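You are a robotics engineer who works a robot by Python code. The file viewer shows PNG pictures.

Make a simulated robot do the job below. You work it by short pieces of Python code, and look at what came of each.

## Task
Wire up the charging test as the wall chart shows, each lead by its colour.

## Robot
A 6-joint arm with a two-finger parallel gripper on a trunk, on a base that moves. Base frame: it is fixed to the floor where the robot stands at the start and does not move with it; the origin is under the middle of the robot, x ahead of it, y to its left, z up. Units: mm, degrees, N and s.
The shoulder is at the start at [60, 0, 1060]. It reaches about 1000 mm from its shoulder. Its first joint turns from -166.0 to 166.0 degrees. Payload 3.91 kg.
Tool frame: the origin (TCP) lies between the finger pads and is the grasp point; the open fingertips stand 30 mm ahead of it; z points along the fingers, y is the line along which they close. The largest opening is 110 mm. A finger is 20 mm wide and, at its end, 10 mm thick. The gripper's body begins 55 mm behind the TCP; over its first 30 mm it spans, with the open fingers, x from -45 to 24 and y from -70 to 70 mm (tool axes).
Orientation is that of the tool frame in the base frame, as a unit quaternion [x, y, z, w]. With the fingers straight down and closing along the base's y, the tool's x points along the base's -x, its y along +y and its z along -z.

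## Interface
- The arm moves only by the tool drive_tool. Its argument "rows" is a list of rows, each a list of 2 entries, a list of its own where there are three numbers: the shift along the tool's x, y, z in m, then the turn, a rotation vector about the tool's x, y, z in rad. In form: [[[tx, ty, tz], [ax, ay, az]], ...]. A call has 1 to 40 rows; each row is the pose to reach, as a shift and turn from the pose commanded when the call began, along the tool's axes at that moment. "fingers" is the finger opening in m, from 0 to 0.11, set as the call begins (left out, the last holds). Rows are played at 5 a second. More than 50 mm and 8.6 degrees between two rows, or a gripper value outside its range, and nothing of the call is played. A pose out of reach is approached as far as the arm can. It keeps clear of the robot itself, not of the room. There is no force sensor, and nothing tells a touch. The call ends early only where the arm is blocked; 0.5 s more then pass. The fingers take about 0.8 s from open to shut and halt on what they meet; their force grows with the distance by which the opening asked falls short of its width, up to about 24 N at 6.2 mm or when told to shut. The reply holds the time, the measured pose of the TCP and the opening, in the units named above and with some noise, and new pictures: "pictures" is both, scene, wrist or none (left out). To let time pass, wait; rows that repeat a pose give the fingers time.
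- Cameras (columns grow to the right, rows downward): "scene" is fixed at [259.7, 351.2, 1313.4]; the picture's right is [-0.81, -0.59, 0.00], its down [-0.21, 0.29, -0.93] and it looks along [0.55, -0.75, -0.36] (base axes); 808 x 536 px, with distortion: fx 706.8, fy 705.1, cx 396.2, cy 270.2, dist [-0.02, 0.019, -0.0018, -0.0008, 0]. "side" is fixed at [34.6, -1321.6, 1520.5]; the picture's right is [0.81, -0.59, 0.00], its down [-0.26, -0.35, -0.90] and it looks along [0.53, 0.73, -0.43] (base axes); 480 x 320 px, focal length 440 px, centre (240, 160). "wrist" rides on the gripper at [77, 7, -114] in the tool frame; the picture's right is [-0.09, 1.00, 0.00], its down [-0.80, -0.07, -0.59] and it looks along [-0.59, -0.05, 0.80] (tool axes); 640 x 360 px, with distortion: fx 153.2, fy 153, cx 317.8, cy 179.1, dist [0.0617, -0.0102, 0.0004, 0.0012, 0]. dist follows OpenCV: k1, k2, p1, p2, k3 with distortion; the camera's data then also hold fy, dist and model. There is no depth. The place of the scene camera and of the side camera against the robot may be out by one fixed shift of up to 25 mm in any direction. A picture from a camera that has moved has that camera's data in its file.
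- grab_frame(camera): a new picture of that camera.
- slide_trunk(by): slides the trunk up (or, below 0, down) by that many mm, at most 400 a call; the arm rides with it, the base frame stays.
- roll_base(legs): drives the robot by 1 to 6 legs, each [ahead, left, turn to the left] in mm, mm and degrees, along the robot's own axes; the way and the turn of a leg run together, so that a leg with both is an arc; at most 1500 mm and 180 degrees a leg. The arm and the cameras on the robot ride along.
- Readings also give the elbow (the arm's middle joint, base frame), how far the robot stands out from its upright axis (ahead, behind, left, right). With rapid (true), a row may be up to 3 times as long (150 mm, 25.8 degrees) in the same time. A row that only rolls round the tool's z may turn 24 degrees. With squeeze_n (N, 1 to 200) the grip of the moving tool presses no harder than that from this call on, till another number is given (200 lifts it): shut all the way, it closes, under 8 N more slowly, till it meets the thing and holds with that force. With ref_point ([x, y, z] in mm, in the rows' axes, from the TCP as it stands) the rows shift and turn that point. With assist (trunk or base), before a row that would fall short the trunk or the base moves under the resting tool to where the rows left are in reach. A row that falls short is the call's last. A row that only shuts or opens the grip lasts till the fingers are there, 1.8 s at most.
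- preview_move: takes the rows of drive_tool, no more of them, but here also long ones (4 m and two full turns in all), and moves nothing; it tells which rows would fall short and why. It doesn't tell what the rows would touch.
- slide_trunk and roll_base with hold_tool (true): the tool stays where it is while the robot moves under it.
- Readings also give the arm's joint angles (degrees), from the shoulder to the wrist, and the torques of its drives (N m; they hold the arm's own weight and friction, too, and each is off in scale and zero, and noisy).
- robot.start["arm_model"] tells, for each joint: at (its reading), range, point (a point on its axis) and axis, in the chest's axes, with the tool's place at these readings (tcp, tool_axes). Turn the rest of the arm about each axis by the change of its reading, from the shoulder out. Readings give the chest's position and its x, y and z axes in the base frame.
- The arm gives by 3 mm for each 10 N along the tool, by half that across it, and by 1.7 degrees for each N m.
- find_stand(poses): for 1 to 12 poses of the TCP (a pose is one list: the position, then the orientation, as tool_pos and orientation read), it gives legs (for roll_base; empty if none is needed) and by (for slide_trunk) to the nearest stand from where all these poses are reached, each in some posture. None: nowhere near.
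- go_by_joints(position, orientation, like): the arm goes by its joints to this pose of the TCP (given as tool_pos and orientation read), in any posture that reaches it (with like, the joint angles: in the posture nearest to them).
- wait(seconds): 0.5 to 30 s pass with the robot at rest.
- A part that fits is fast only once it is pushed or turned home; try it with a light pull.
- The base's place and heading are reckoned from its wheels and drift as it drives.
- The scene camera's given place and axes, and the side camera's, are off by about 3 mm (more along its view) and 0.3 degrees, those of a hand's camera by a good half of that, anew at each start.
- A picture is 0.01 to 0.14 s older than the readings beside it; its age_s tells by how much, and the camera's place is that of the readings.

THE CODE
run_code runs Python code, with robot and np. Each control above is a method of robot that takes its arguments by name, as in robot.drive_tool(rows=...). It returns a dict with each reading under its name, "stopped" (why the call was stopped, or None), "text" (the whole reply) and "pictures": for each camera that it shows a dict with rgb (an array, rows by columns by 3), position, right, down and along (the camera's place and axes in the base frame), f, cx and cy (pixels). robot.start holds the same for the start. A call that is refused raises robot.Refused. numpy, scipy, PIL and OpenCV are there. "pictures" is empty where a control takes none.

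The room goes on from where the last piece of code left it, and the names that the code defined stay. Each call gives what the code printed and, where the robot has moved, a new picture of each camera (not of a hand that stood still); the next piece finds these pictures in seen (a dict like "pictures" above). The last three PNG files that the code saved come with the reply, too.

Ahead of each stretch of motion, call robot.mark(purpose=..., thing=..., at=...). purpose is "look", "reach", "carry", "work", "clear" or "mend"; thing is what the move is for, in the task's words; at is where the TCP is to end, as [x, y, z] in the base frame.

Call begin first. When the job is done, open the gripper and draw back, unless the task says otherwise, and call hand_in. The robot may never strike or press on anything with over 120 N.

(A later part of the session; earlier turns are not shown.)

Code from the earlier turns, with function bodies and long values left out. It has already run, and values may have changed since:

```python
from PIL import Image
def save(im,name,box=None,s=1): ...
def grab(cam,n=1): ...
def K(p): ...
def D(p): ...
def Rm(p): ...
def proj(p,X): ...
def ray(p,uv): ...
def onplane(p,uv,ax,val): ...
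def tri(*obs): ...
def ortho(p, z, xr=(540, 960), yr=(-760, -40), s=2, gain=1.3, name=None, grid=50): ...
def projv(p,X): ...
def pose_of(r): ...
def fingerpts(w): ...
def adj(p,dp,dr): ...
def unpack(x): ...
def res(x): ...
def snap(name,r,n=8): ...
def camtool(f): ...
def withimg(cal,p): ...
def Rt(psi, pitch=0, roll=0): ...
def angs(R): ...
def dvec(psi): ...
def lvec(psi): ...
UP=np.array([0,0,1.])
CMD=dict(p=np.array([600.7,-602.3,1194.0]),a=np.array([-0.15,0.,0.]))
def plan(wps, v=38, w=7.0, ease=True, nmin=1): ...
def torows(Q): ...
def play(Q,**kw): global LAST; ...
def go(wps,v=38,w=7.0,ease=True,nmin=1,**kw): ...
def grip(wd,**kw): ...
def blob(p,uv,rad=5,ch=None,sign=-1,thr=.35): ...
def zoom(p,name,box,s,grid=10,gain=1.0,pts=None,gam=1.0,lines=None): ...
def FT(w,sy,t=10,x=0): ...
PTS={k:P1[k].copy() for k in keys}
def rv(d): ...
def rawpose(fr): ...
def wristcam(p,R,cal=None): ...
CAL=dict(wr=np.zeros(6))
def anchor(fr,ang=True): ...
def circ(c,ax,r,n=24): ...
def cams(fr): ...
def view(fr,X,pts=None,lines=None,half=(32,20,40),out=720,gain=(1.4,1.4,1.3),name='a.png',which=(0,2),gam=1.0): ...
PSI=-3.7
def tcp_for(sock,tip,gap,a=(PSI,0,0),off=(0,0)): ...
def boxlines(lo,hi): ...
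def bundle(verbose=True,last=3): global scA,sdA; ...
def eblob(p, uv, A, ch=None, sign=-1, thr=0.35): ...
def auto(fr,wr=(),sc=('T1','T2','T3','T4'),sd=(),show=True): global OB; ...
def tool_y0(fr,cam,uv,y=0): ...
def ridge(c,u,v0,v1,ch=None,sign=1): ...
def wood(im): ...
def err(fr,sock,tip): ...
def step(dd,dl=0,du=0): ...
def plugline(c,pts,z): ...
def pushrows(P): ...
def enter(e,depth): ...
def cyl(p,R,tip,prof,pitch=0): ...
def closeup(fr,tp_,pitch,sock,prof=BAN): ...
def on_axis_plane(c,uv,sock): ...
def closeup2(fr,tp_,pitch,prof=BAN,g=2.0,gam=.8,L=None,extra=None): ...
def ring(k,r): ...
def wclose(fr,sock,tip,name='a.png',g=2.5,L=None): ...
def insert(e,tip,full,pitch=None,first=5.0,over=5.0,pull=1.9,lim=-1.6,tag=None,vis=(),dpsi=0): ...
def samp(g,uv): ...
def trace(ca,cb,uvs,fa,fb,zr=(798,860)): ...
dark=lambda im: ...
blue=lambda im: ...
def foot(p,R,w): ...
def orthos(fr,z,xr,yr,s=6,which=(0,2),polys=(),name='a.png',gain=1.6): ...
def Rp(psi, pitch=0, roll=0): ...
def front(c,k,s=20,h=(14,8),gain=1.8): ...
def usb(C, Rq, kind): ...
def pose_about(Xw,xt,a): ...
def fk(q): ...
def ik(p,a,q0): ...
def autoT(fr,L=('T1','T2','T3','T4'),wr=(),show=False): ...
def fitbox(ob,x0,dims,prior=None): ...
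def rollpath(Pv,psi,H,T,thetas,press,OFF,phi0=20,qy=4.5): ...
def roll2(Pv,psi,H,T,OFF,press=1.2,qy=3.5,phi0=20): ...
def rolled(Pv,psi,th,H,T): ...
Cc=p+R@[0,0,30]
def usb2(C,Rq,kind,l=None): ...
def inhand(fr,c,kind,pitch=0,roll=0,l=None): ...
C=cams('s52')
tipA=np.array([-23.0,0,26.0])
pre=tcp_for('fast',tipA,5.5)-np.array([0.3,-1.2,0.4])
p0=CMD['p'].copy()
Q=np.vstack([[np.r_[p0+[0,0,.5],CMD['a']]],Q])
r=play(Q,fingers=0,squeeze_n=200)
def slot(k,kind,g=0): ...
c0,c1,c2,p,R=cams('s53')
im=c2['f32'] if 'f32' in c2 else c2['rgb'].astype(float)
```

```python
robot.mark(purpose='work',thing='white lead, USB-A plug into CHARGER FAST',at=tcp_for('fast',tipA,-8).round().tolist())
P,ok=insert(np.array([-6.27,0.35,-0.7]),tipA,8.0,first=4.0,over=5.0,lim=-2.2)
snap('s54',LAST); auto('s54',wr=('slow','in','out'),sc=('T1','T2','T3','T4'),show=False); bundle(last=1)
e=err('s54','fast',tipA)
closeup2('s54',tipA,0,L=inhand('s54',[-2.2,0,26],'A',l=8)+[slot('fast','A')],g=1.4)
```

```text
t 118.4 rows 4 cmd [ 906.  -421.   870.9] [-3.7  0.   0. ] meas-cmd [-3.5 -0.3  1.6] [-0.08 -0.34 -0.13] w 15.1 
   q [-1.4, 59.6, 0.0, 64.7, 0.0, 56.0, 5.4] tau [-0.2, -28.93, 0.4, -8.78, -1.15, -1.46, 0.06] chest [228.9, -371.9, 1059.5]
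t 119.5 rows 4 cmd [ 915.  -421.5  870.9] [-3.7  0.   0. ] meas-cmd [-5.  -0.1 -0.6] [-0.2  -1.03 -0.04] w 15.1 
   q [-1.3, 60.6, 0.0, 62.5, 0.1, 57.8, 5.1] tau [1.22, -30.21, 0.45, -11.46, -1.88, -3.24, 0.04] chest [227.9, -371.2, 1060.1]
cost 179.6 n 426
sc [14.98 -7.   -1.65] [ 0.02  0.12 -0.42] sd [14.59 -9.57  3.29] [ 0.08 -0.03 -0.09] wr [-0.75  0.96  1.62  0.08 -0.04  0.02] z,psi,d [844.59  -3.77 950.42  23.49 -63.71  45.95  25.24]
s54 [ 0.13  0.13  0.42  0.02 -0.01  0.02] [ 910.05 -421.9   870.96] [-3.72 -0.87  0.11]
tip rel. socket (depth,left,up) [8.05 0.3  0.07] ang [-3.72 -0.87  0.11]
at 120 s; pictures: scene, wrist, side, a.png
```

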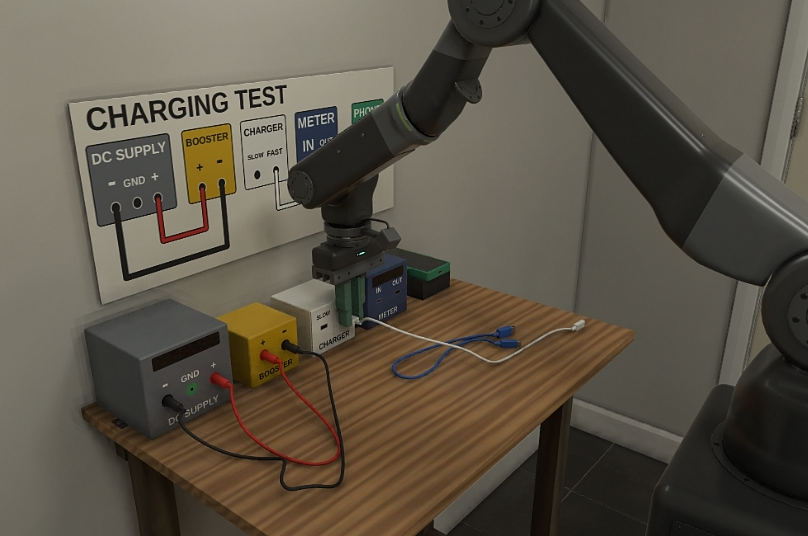

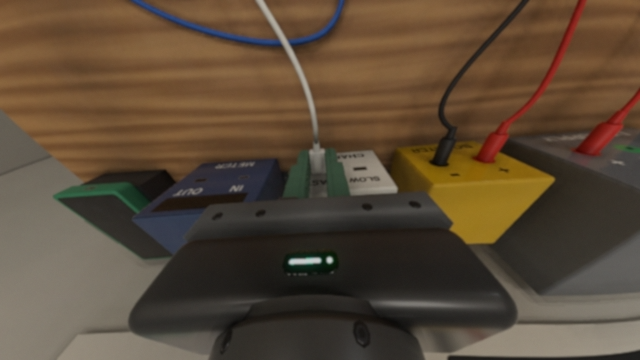

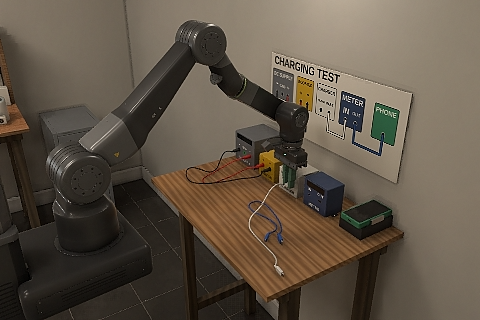

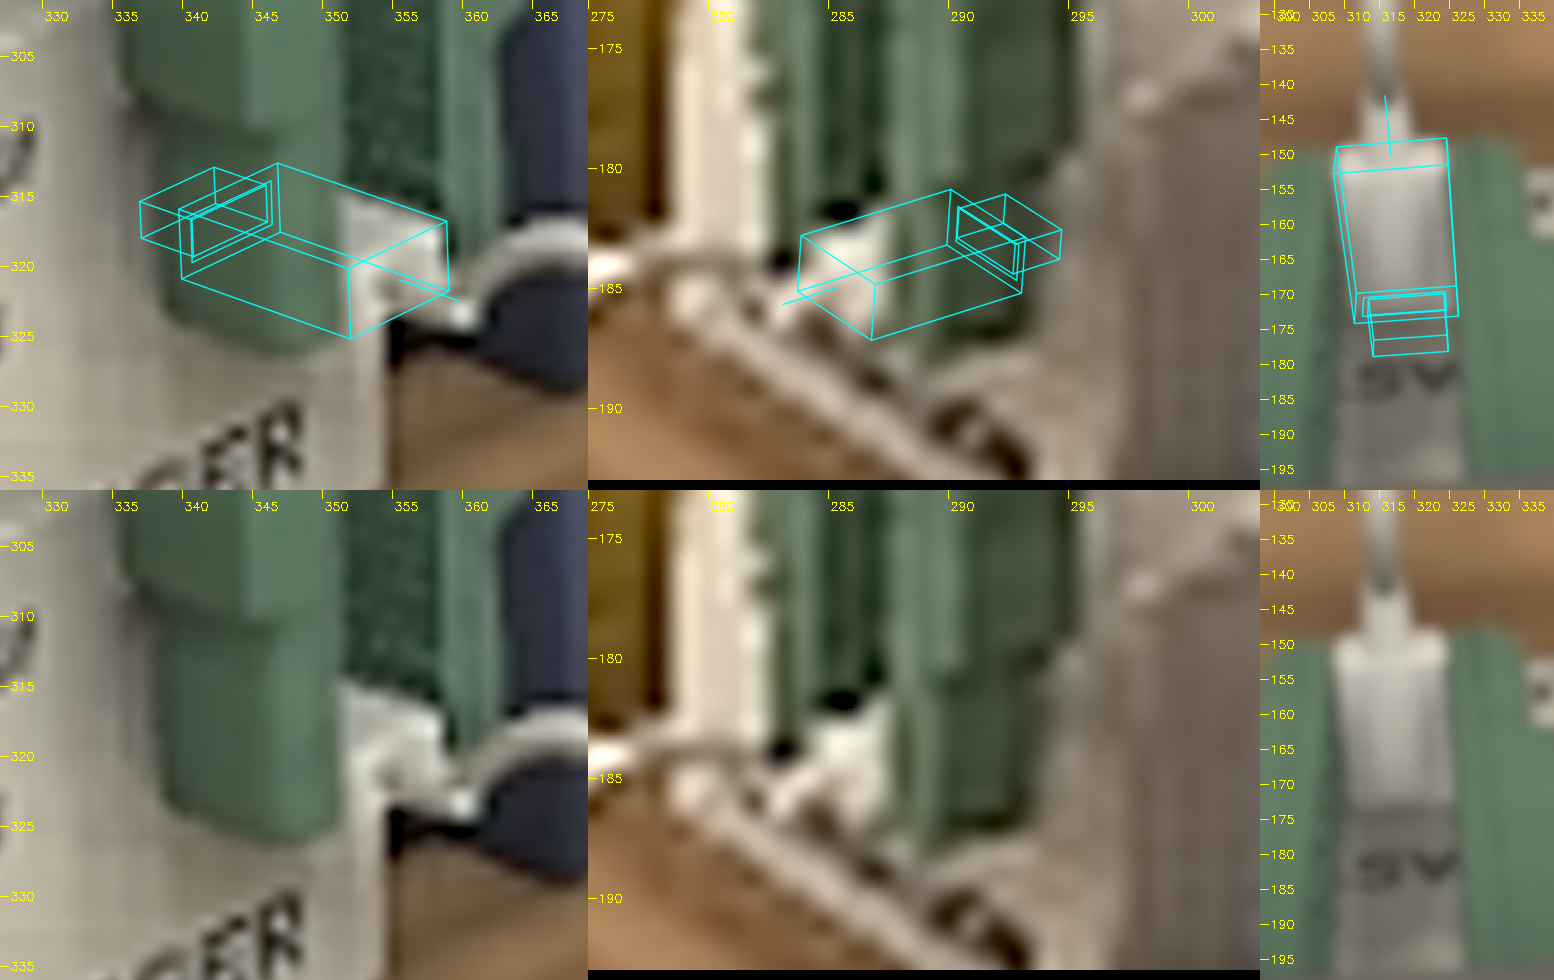

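```python
robot.mark(purpose='work',thing='white lead, USB-A plug (light pull)',at=P(6.8)[:3].round().tolist())
r=play([P(9.5),P(6.8)])
snap('s55',LAST); auto('s55',wr=('slow','in','out'),sc=('T1','T2','T3','T4'),show=False); bundle(last=1)
e=err('s55','fast',tipA)
wclose('s55','fast',tipA,g=1.4,L=inhand('s55',[-2.2,0,26],'A',l=8)+[slot('fast','A')],name='b.png')
C=cams('s55'); 
a=ortho(C[0],803,xr=(560,930),yr=(-770,-330),s=2); b=ortho(C[1],803,xr=(560,930),yr=(-770,-330),s=2)
Image.fromarray(np.hstack([a,b])).save('c.png')
view('s55',np.array([643,-695,806.]),half=(22,16,24),out=720,which=(0,1),name='a.png')
```

```text
t 120.2 rows 2 cmd [ 908.8 -421.1  870.9] [-3.7  0.   0. ] meas-cmd [ 0.8 -0.5 -0.9] [ 0.03 -0.11 -0.  ] w 15.1 
   q [-1.3, 59.9, 0.0, 63.8, 0.0, 56.2, 5.1] tau [1.95, -28.87, 0.07, -5.22, -1.13, 0.22, 0.11] chest [229.7, -370.9, 1059.9]
cost 183.8 n 433
sc [15.   -7.02 -1.62] [ 0.02  0.12 -0.42] sd [14.62 -9.67  3.34] [ 0.08 -0.02 -0.09] wr [-0.75  0.95  1.6   0.08 -0.04  0.01] z,psi,d [844.57  -3.76 950.39  23.5  -63.72  45.94  25.24]
s55 [-0.45  0.02  0.97  0.08  0.06  0.02] [ 909.85 -421.91  870.85] [-3.74 -0.13  0.16]
tip rel. socket (depth,left,up) [8.16 0.3  0.29] ang [-3.74 -0.13  0.16]
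  cam 0 box (557, 301, 601, 345) s 16 xoff 0
  cam 1 box (264, 255, 296, 287) s 22 xoff 704
at 120 s; pictures: scene, wrist, side, b.png, c.png, a.png
```

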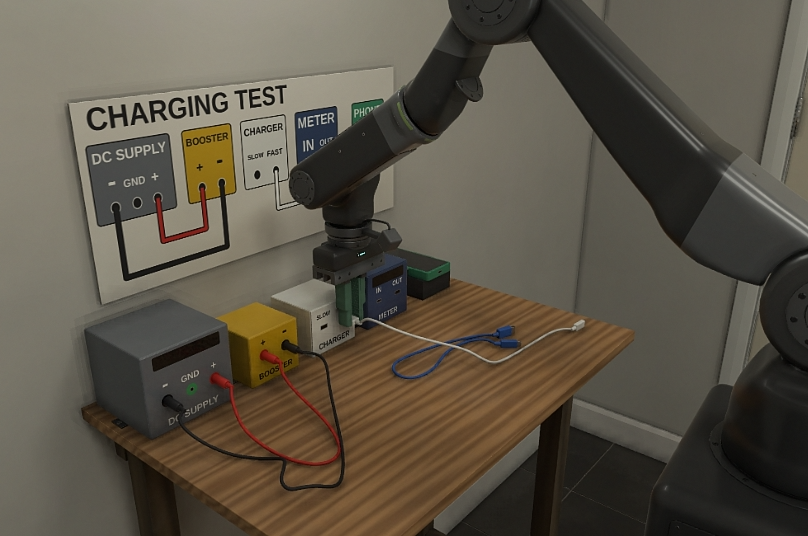

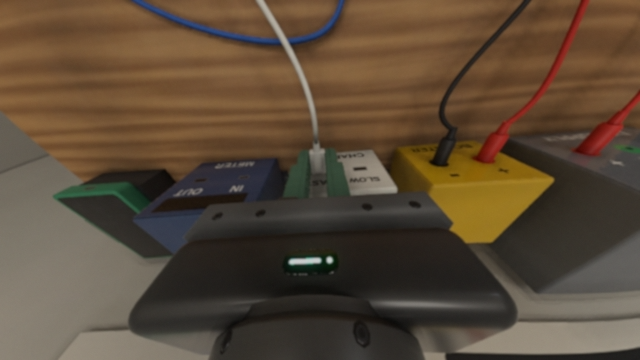

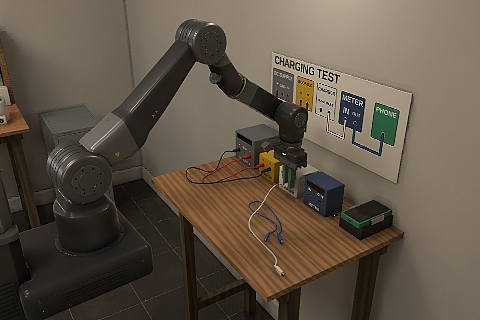

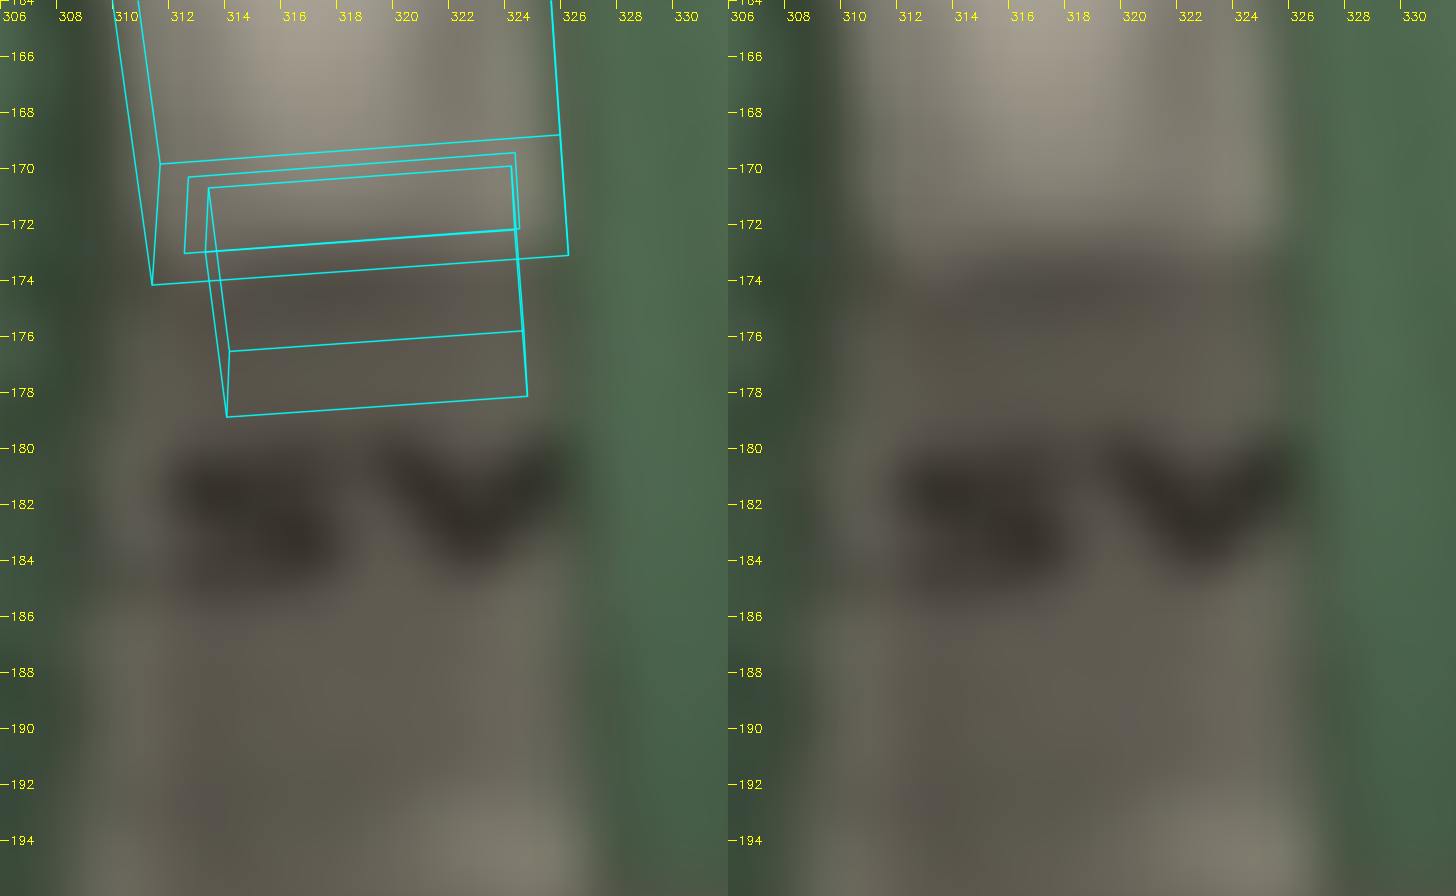

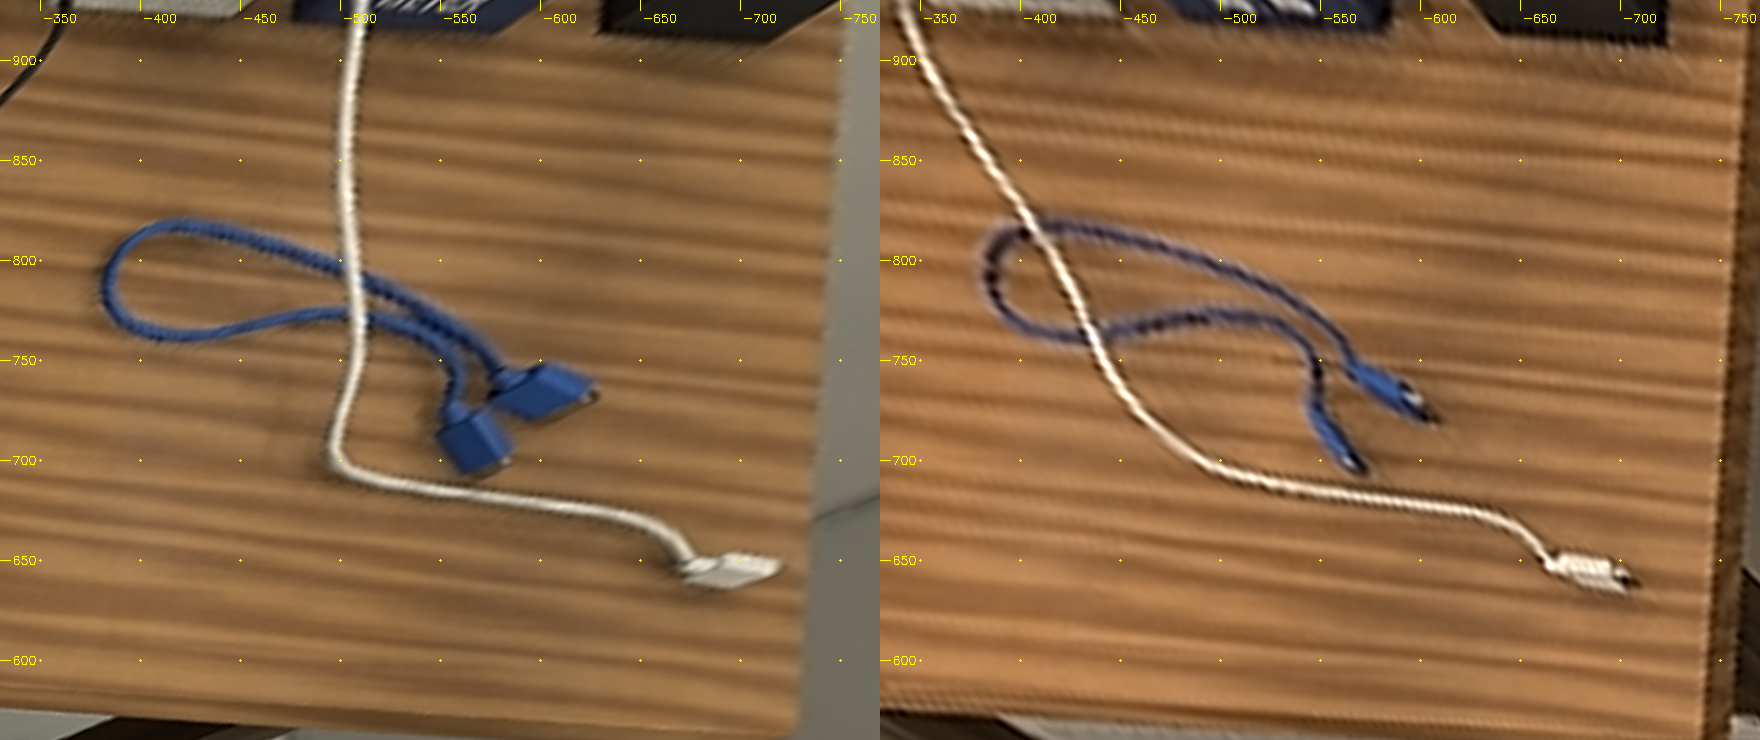

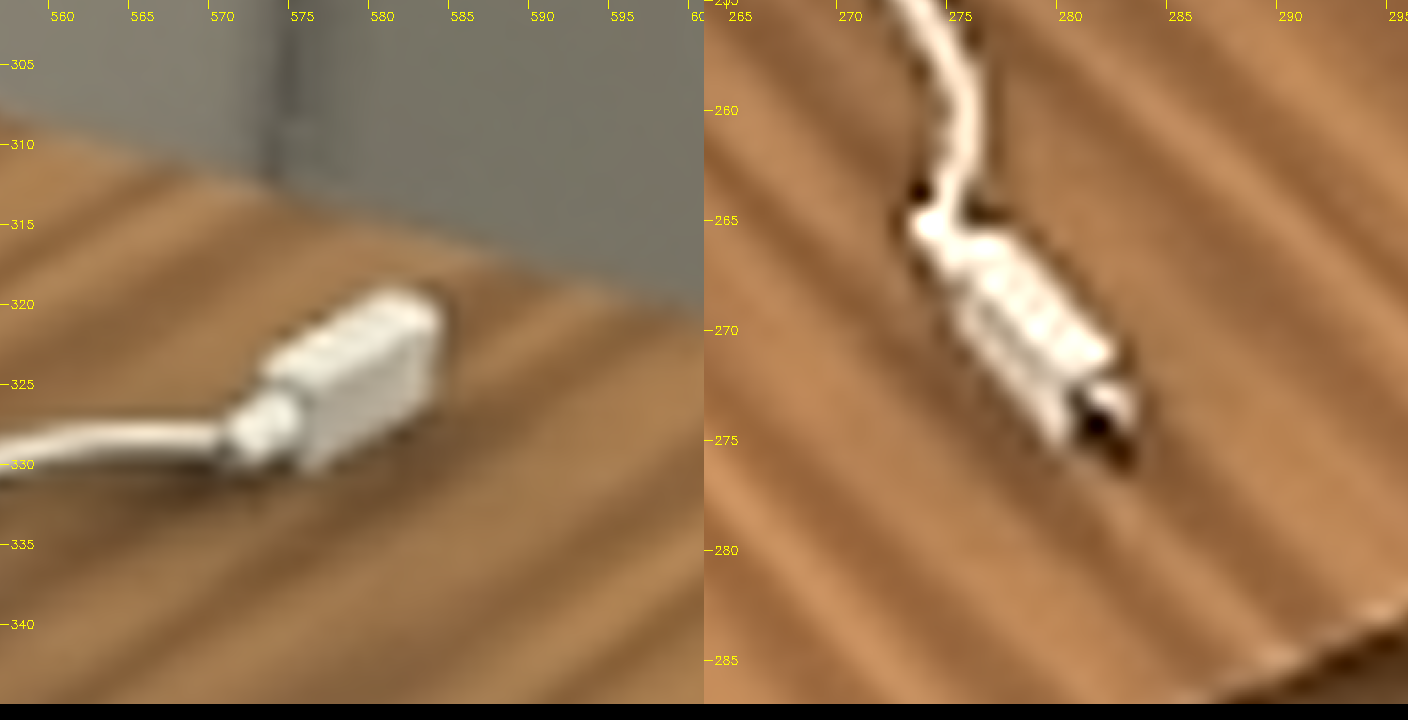

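```python
Cw=np.array([643.5,-688.0,805.5]); 
view('s55',Cw,lines=usb2(Cw,Rp(-97,0,90),'C'),half=(14,10,24),out=720,which=(0,1),name='a.png')
Cw0=np.array([641,-695.7,805.5])
view('s44',Cw0,lines=usb2(Cw0,Rp(-87,0,90),'C'),half=(14,10,24),out=720,which=(0,2),name='b.png')
view('s51',Cw0,lines=usb2(Cw0,Rp(-87,0,90),'C'),half=(14,10,24),out=720,which=(1,2),name='c.png')
```

```text
cam 0 box (563, 311, 591, 339) s 25 xoff 0
  cam 1 box (269, 259, 289, 279) s 36 xoff 700
  cam 0 box (567, 309, 595, 337) s 25 xoff 0
  cam 2 box (255, 133, 303, 181) s 15 xoff 700
  cam 1 box (270, 261, 290, 281) s 36 xoff 0
  cam 2 box (227, 126, 275, 174) s 15 xoff 720
at 120 s; pictures: a.png, b.png, c.png
```

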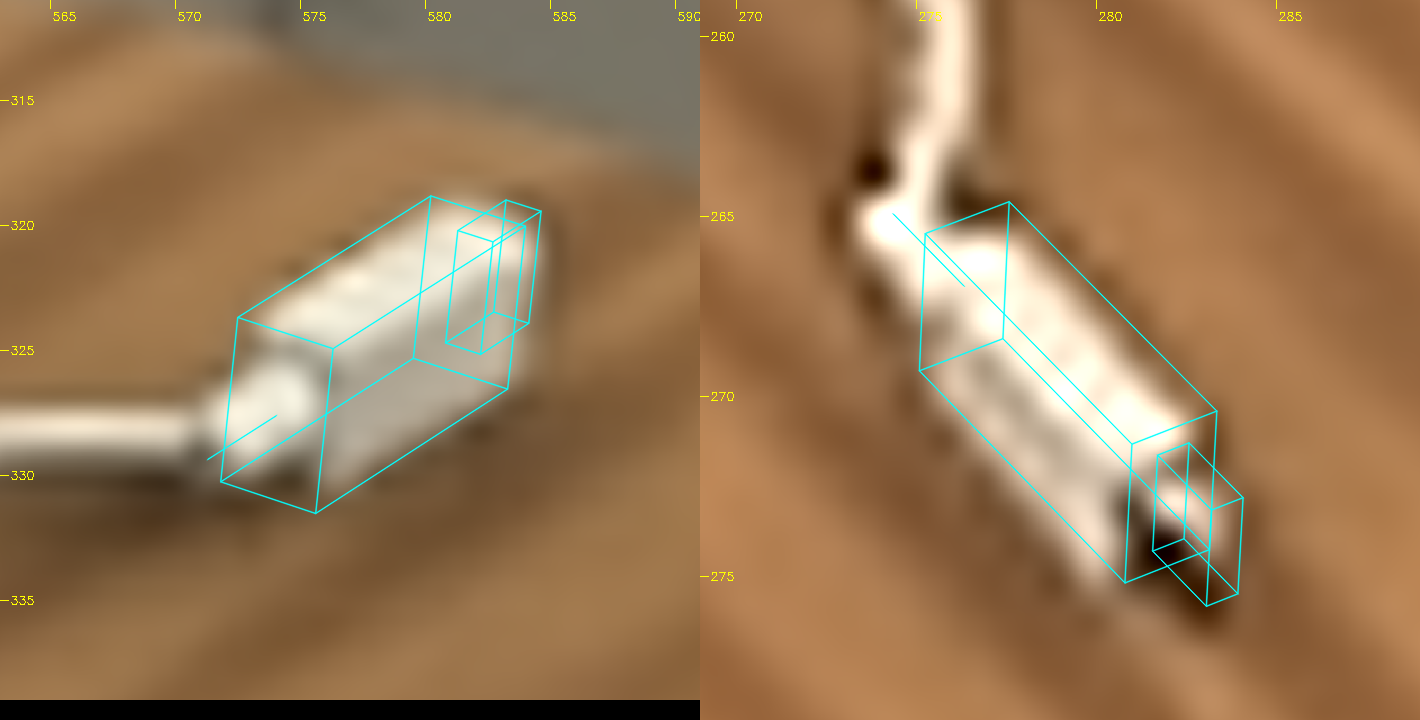

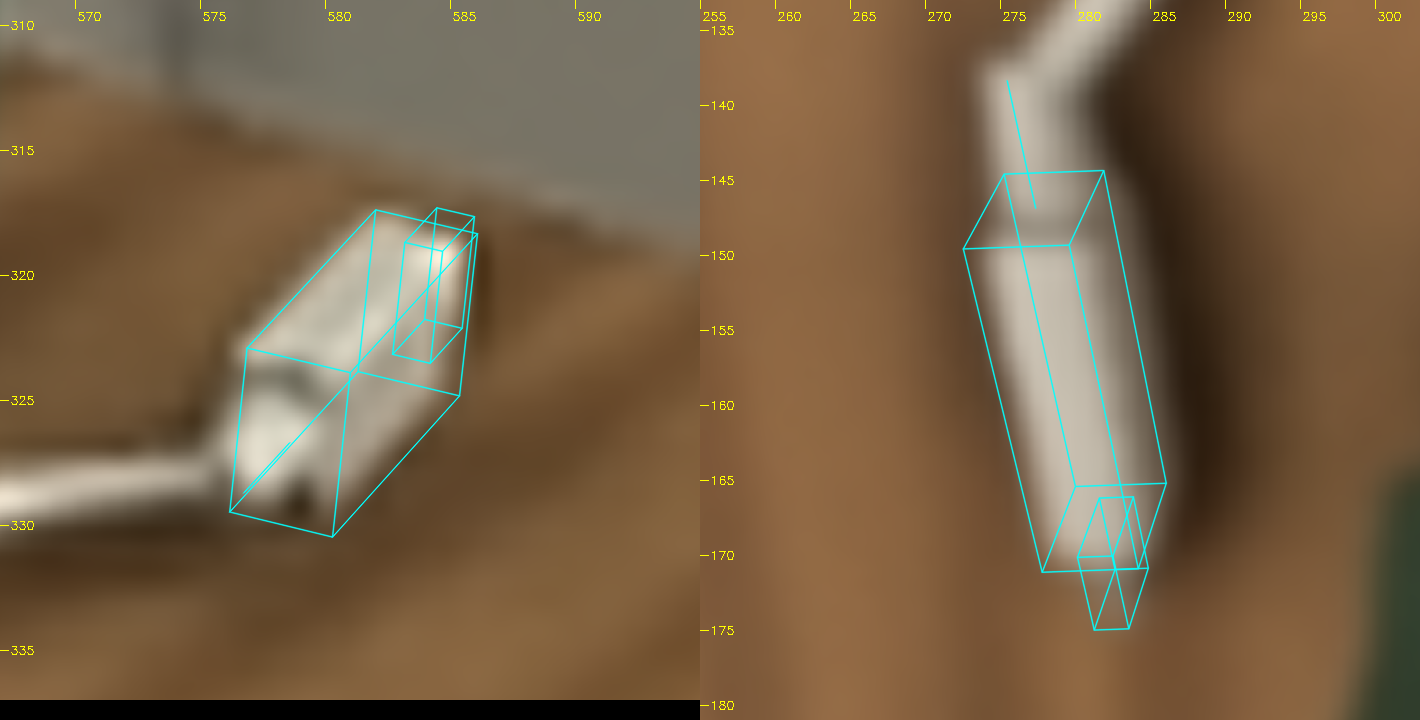

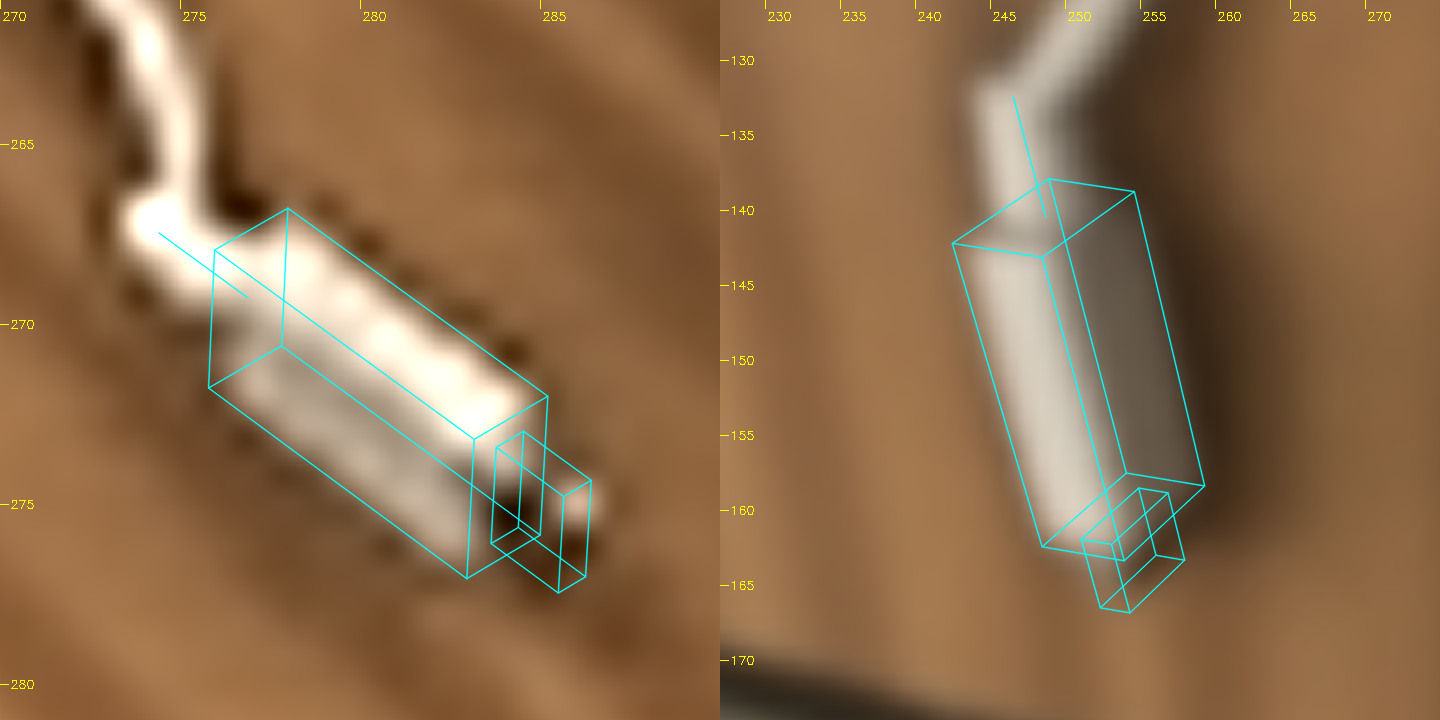

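```python
def edge_row(Pv,psi,x,h,phi,y,OFF,fwd=0):
    a=np.array([psi,0,phi]); return np.r_[pose_about(Pv-x*lvec(psi)+h*UP+fwd*dvec(psi),[0,y,30],a)-OFF,a]
psi=-97.5; Cw=np.array([643.1,-688.0,805.5]); H,T=12.0,6.5; G=13.0
Pv=np.r_[Cw[:2],799.5]-T/2*lvec(psi); OFF=np.array([0.2,-1.5,0.45])
q=edge_row(Pv,psi,-2.3,H+9,20,-G/2-10,OFF,fwd=-1)
print(q)
p0=P(7.6)[:3]
robot.mark(purpose='clear',thing='white lead, USB-A plug',at=(p0+[-8,0,30]).round().tolist())
r=play([P(7.6),P(7.6)],fingers=0.021)
robot.mark(purpose='reach',thing='white lead, USB-C plug',at=q[:3].round().tolist())
Q=plan([(p0+[-2,0,22],PSI),([865,-455,915],-14),([760,-590,905],(-58,0,8)),(q[:3]+[8,8,20],(-93,0,19)),(q[:3],q[3:])],v=38,w=7.5)
r=play(Q)
snap('s56',r); auto('s56',sc=('T1','T2','T3','T4'),show=False); bundle(last=1)
view('s56',Cw,lines=usb2(Cw,Rp(psi,0,90),'C'),half=(18,10,24),out=720,which=(0,2),name='a.png')
view('s56',PTS['fast']-10*dvec(PSI),half=(22,16,24),out=720,which=(0,1),name='b.png')
```

```text
[ 647.2881116  -686.06907689  853.88411099  -97.5           0.           20.        ]
t 121.4 rows 2 cmd [ 909.6 -421.2  870.9] [-3.7  0.   0. ] meas-cmd [ 0.2 -1.2 -0.2] [ 0.03 -0.11 -0.  ] w 20.9 
   q [-1.3, 59.9, 0.0, 63.8, 0.0, 56.2, 5.1] tau [-0.67, -28.21, 0.38, -5.64, -0.76, -0.01, 0.06] chest [229.4, -371.2, 1060.0]
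t 125.7 rows 16 cmd [ 647.3 -686.1  853.9] [-97.5   0.   20. ] meas-cmd [-0.1 -1.2 -1. ] [-0.22 -0.11 -0.18] w 20.9 
   q [38.9, 46.9, 0.0, 98.4, 30.9, 20.2, 31.0] tau [-1.32, -22.37, 0.2, -2.88, -0.38, -0.28, 0.07] chest [229.3, -373.3, 1059.0]
cost 187.2 n 437
sc [14.99 -6.99 -1.71] [ 0.02  0.12 -0.42] sd [14.56 -9.69  3.28] [ 0.08 -0.03 -0.09] wr [-0.74  0.95  1.6   0.08 -0.04  0.01] z,psi,d [844.58  -3.76 950.39  23.51 -63.73  45.94  25.24]
s56 [ 0.04  0.02 -0.1  -0.    0.04  0.02] [ 646.56 -688.89  852.95] [-97.54  -0.14  19.91]
  cam 0 box (560, 307, 596, 343) s 20 xoff 0
  cam 2 box (276, 128, 324, 176) s 15 xoff 720
  cam 0 box (326, 296, 370, 340) s 16 xoff 0
  cam 1 box (273, 167, 305, 199) s 22 xoff 704
at 126 s; pictures: scene, wrist, side, a.png, b.png
```

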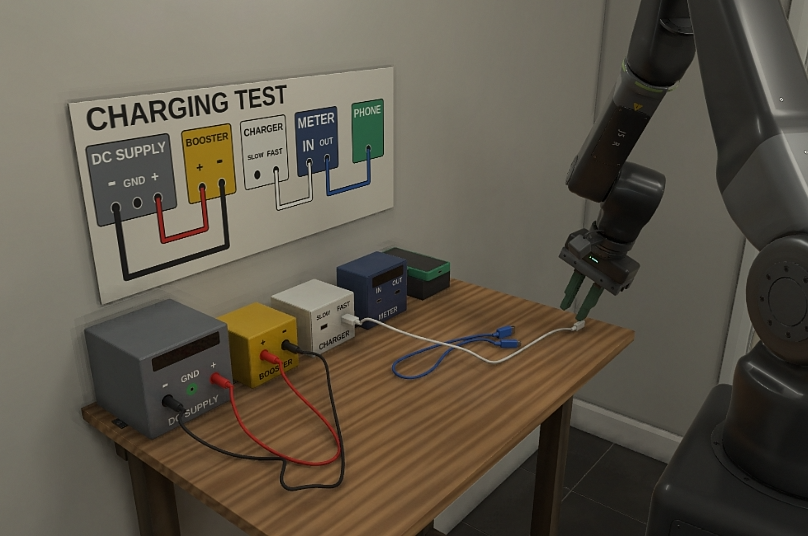

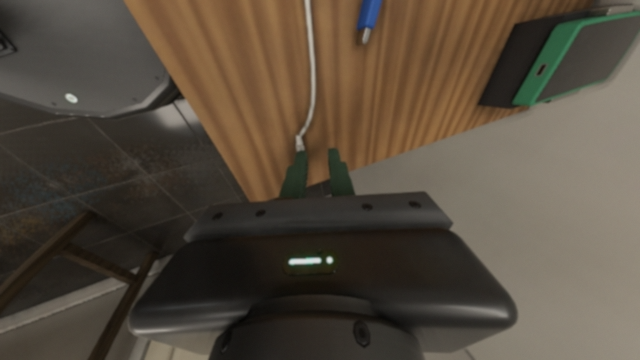

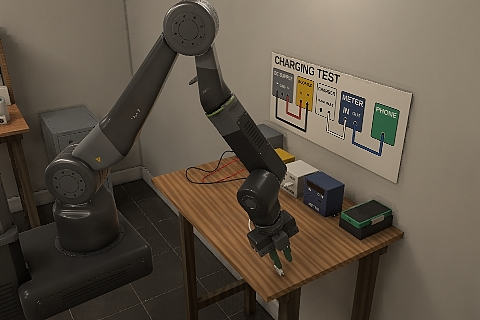

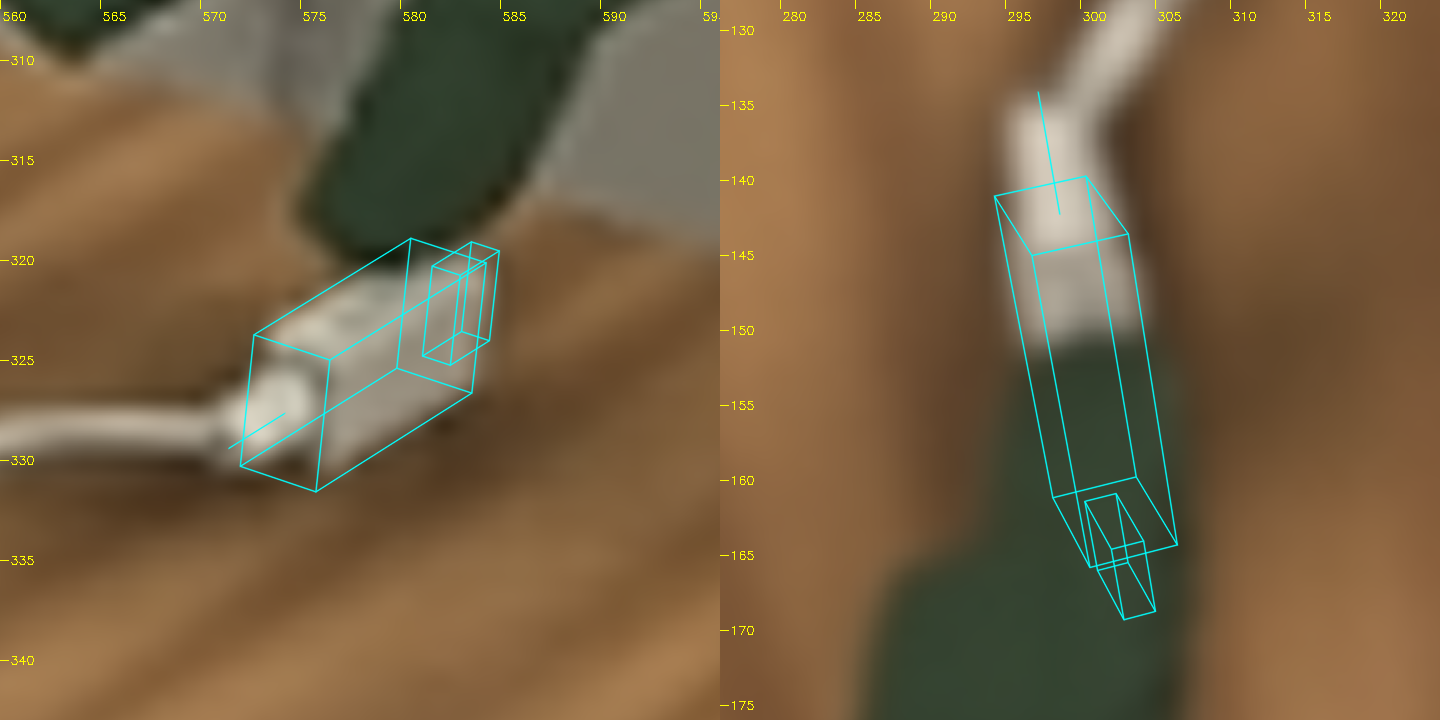

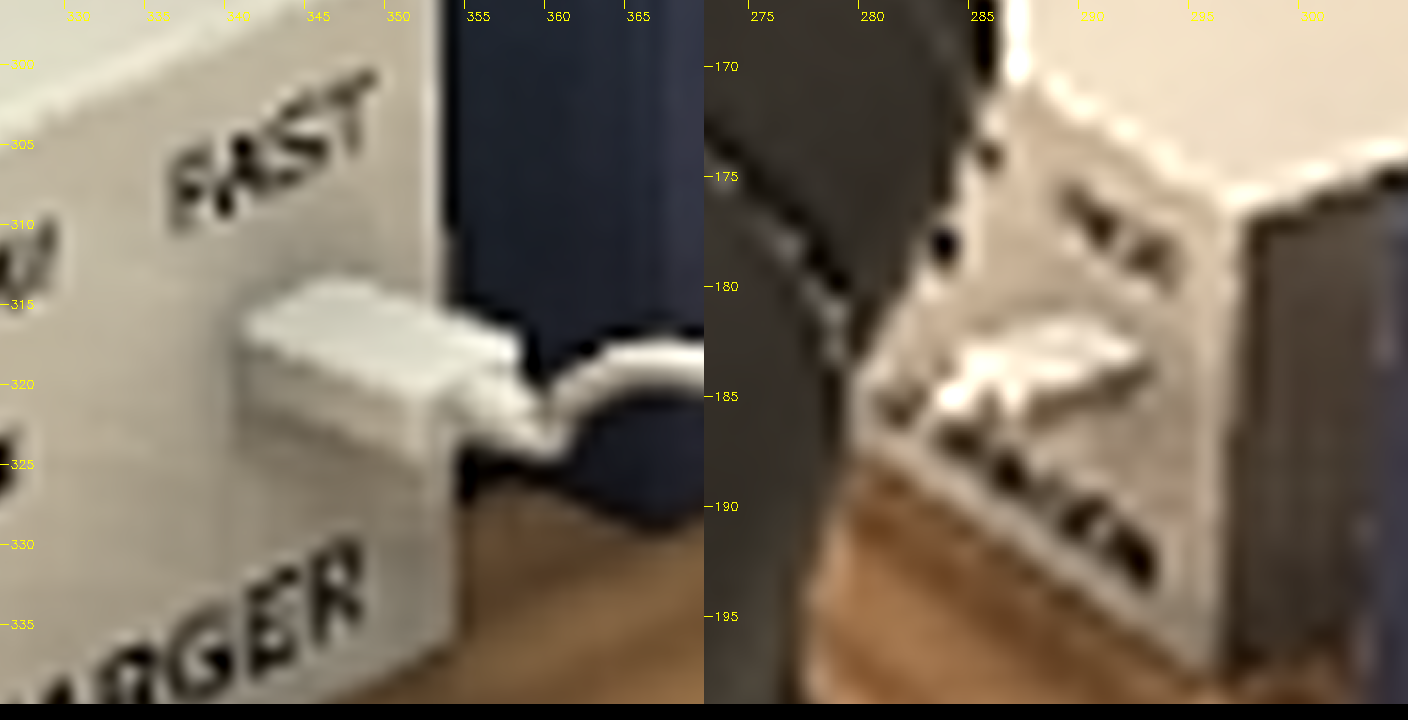

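```python
def phase1(Pv,psi,H,T,G,OFF,s=2.3,press=2.1,fwd=-1.0,diag=20,phi0=20,phi1=-4,lead=(5.5,2.5)):
    r=np.hypot(H,T); yo=-G/2-10; yc=yo+T-s; Q=[]
    for dh in lead: Q.append(edge_row(Pv,psi,-s,H+dh,phi0,yo,OFF,fwd))
    for th,pr in ((0,0),(0,press*.9),(10,press),(20,press)):
        t=np.radians(th); Q.append(edge_row(Pv,psi,H*np.sin(t)-s*np.cos(t),H*np.cos(t)+s*np.sin(t)-pr,phi0,yo,OFF,fwd))
    x1=r*np.sin(np.radians(diag))
    for x,ph in ((0,13),(x1/2,(13+phi1)/2),(x1,phi1)): Q.append(edge_row(Pv,psi,x,r-press,ph,yc,OFF,fwd))
    return np.array(Q),yc
Cw=np.array([643.1,-688.0,805.5])+0.4*lvec(psi)+0.8*dvec(psi); Pv=np.r_[Cw[:2],799.5]-T/2*lvec(psi)
OFF=np.array([-0.3,-2.2,-0.2])
Q,yc=phase1(Pv,psi,H,T,G,OFF,fwd=-1.5)
print(Q.round(1))
robot.mark(purpose='work',thing='white lead, USB-C plug (roll it flat)',at=Q[-1][:3].round().tolist())
r=play(Q,fingers=G/1000)
snap('s57',r); auto('s57',sc=('T1','T2','T3','T4'),show=False); bundle(last=1)
p,R=CAL['T']['s57']
def tips(fr,Pv,psi,G):
    p,R=CAL['T'][fr]; print('tips (x right of pivot,h) Lout,Lin,Rin,Rout',[np.round([-(p+R@[0,y,30]-Pv)@lvec(psi),(p+R@[0,y,30]-Pv)[2]],1).tolist() for y in (G/2+10,G/2,-G/2,-G/2-10)])
tips('s57',Pv,psi,G)
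Cc,Rq=rolled(Pv,psi,48,H,T)
view('s57',Cc,lines=usb2(Cc,Rq,'C'),half=(18,12,24),out=720,which=(0,2),name='a.png')
view('s57',Cc,half=(18,12,24),out=720,which=(0,2),name='b.png')
```

```text
[[ 648.1 -685.7  851.   -97.5    0.    20. ]
 [ 648.1 -685.7  848.   -97.5    0.    20. ]
 [ 648.1 -685.7  845.5  -97.5    0.    20. ]
 [ 648.1 -685.7  843.6  -97.5    0.    20. ]
 [ 646.  -685.4  843.7  -97.5    0.    20. ]
 [ 643.9 -685.2  843.5  -97.5    0.    20. ]
 [ 645.9 -685.4  843.2  -97.5    0.    13. ]
 [ 648.2 -685.7  842.1  -97.5    0.     4.5]
 [ 650.3 -686.   840.3  -97.5    0.    -4. ]]
t 128.0 rows 9 cmd [ 650.3 -686.   840.3] [-97.5   0.   -4. ] meas-cmd [-1.  -1.4  2.9] [-0.13 -0.03 -0.39] w 13.3 
   q [32.5, 52.0, 0.0, 91.1, -2.8, 40.8, 67.4] tau [-2.0, -20.09, 0.56, -3.44, 0.12, -0.59, -0.02] chest [228.9, -373.2, 1059.1]
cost 188.9 n 441
sc [14.98 -7.01 -1.71] [ 0.02  0.12 -0.42] sd [14.56 -9.68  3.27] [ 0.08 -0.03 -0.09] wr [-0.74  0.95  1.6   0.08 -0.04  0.01] z,psi,d [844.58  -3.76 950.39  23.51 -63.73  45.94  25.25]
s57 [-0.04 -0.08  0.14  0.   -0.   -0.  ] [ 648.97 -688.07  842.98] [-97.63  -0.05  -4.24]
tips (x right of pivot,h) Lout,Lin,Rin,Rout [[-22.9, 12.3], [-12.9, 13.1], [0.0, 14.0], [10.0, 14.8]]
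  cam 0 box (563, 307, 599, 343) s 20 xoff 0
  cam 2 box (286, 132, 334, 180) s 15 xoff 720
  cam 0 box (563, 307, 599, 343) s 20 xoff 0
  cam 2 box (286, 132, 334, 180) s 15 xoff 720
at 128 s; pictures: scene, wrist, side, a.png, b.png
```

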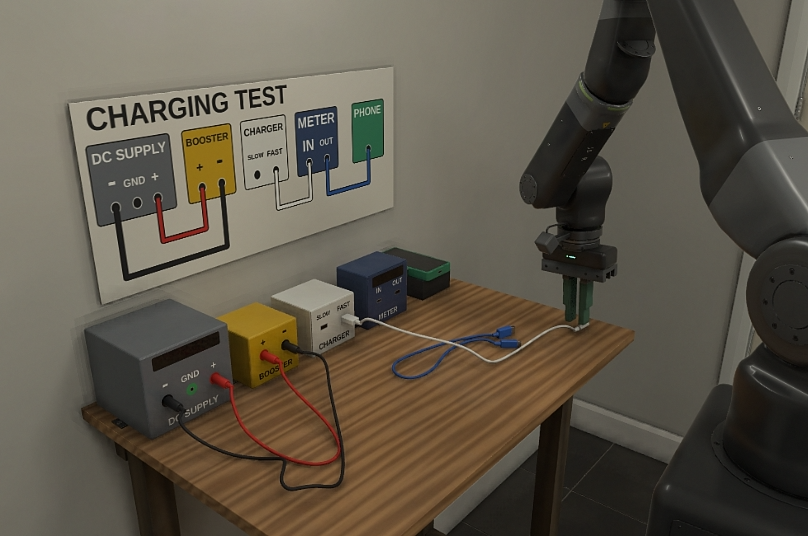

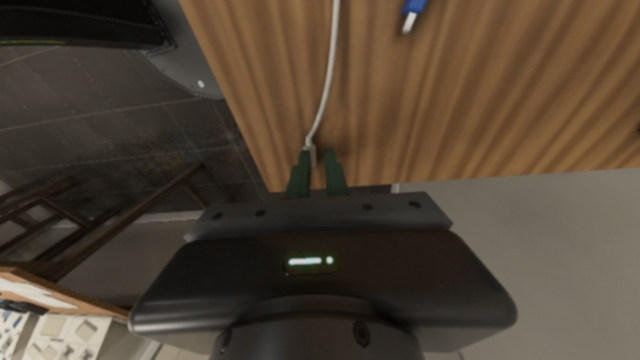

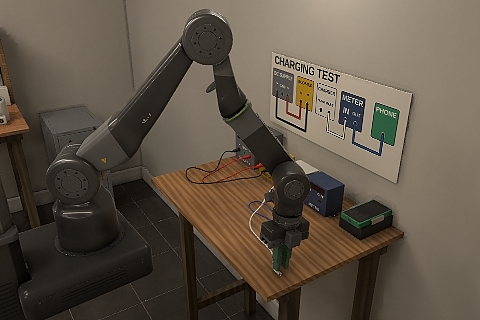

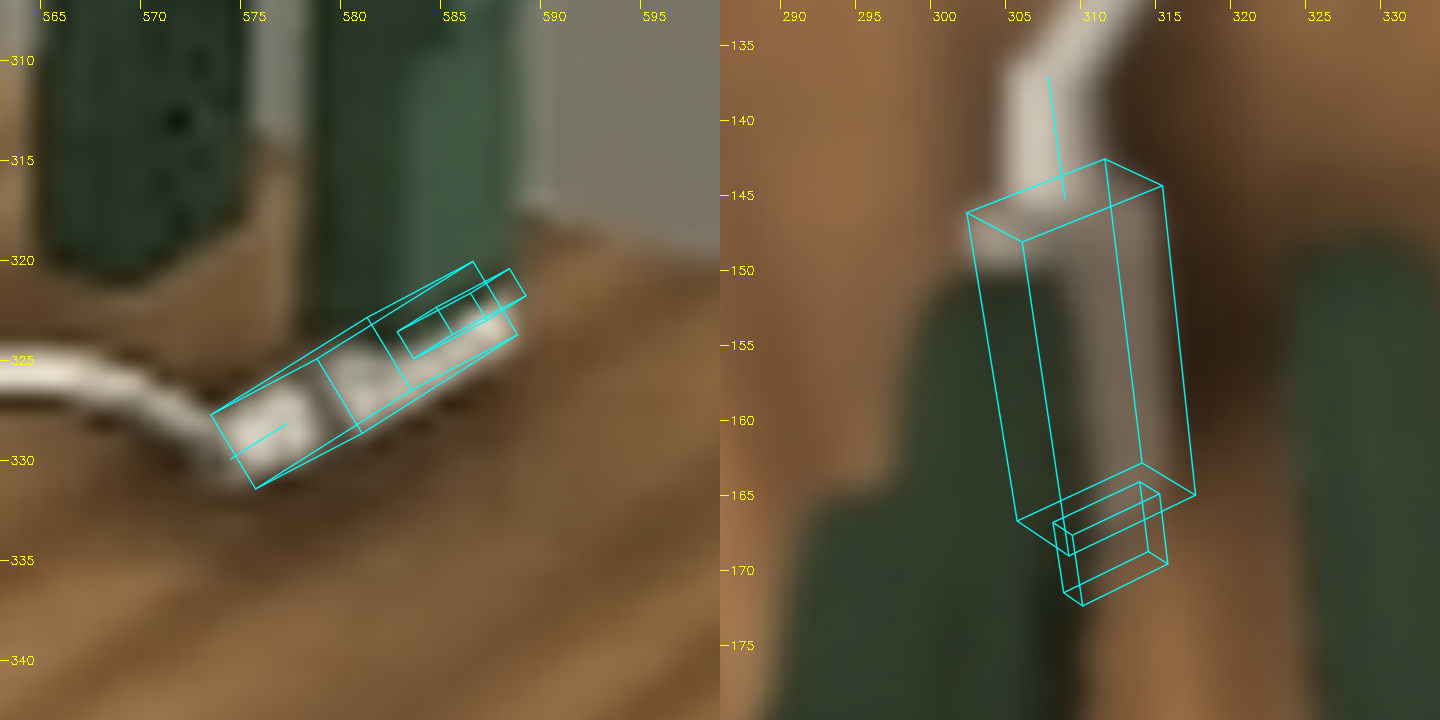

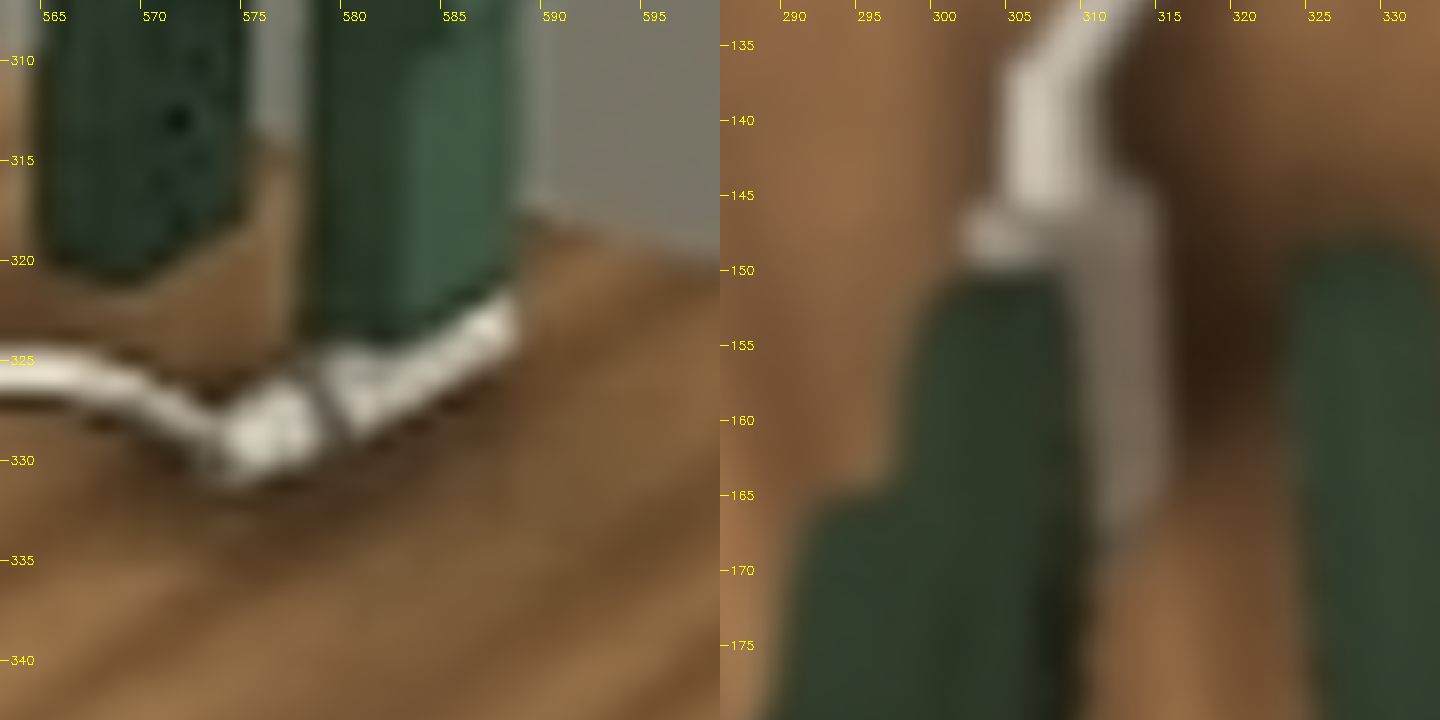

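```python
OFF=np.array([-0.7,-2.1,0.0]); yc=-G/2-4.6
Q=[edge_row(Pv,ps,x,h,ph,yc,OFF,-1.5) for x,h,ph,ps in ((6.8,12.0,-8,-98),(8.8,11.3,-12,-99),(10.0,10.4,-15,-100),(10.6,9.5,-17,-101))]
print(np.round(Q,1))
robot.mark(purpose='work',thing='white lead, USB-C plug (roll it flat)',at=Q[-1][:3].round().tolist())
r=play(Q)
snap('s58',r); auto('s58',sc=('T1','T2','T3','T4'),show=False); bundle(last=1)
psi=-101
tips('s58',Pv,psi,13.3)
Cc,Rq=rolled(Pv+2*lvec(psi),psi,80,12.5,7)
view('s58',Cc,lines=usb2(Cc,Rq,'C'),half=(18,12,24),out=720,which=(0,2),name='a.png')
view('s58',Cc,half=(18,12,24),out=720,which=(0,2),name='b.png')
```

```text
[[ 649.4 -686.   839.7  -98.     0.    -8. ]
 [ 649.3 -686.1  837.8  -99.     0.   -12. ]
 [ 649.5 -686.3  836.  -100.     0.   -15. ]
 [ 649.8 -686.5  834.4 -101.     0.   -17. ]]
t 129.6 rows 4 cmd [ 649.8 -686.5  834.4] [-101.    0.  -17.] meas-cmd [-0.3 -0.6 -0.4] [-0.18 -0.13 -0.01] w 13.2 
   q [30.9, 56.8, 0.0, 84.0, -6.7, 55.4, 75.0] tau [-0.38, -24.66, 0.08, -3.85, -0.51, 0.3, 0.07] chest [229.7, -373.3, 1059.0]
cost 192.3 n 445
sc [14.88 -6.97 -1.75] [ 0.02  0.11 -0.42] sd [14.44 -9.69  3.18] [ 0.08 -0.04 -0.09] wr [-0.7   0.95  1.55  0.08 -0.05  0.01] z,psi,d [844.64  -3.76 950.37  23.55 -63.78  45.94  25.24]
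s58 [0.89 0.11 0.43 0.01 0.05 0.  ] [ 649.66 -688.34  834.24] [-101.2    -0.21  -16.91]
tips (x right of pivot,h) Lout,Lin,Rin,Rout [[-16.5, 1.2], [-6.9, 4.1], [5.8, 8.0], [15.4, 10.9]]
  cam 0 box (563, 309, 599, 345) s 20 xoff 0
  cam 2 box (290, 134, 338, 182) s 15 xoff 720
  cam 0 box (563, 309, 599, 345) s 20 xoff 0
  cam 2 box (290, 134, 338, 182) s 15 xoff 720
at 130 s; pictures: scene, wrist, side, a.png, b.png
```

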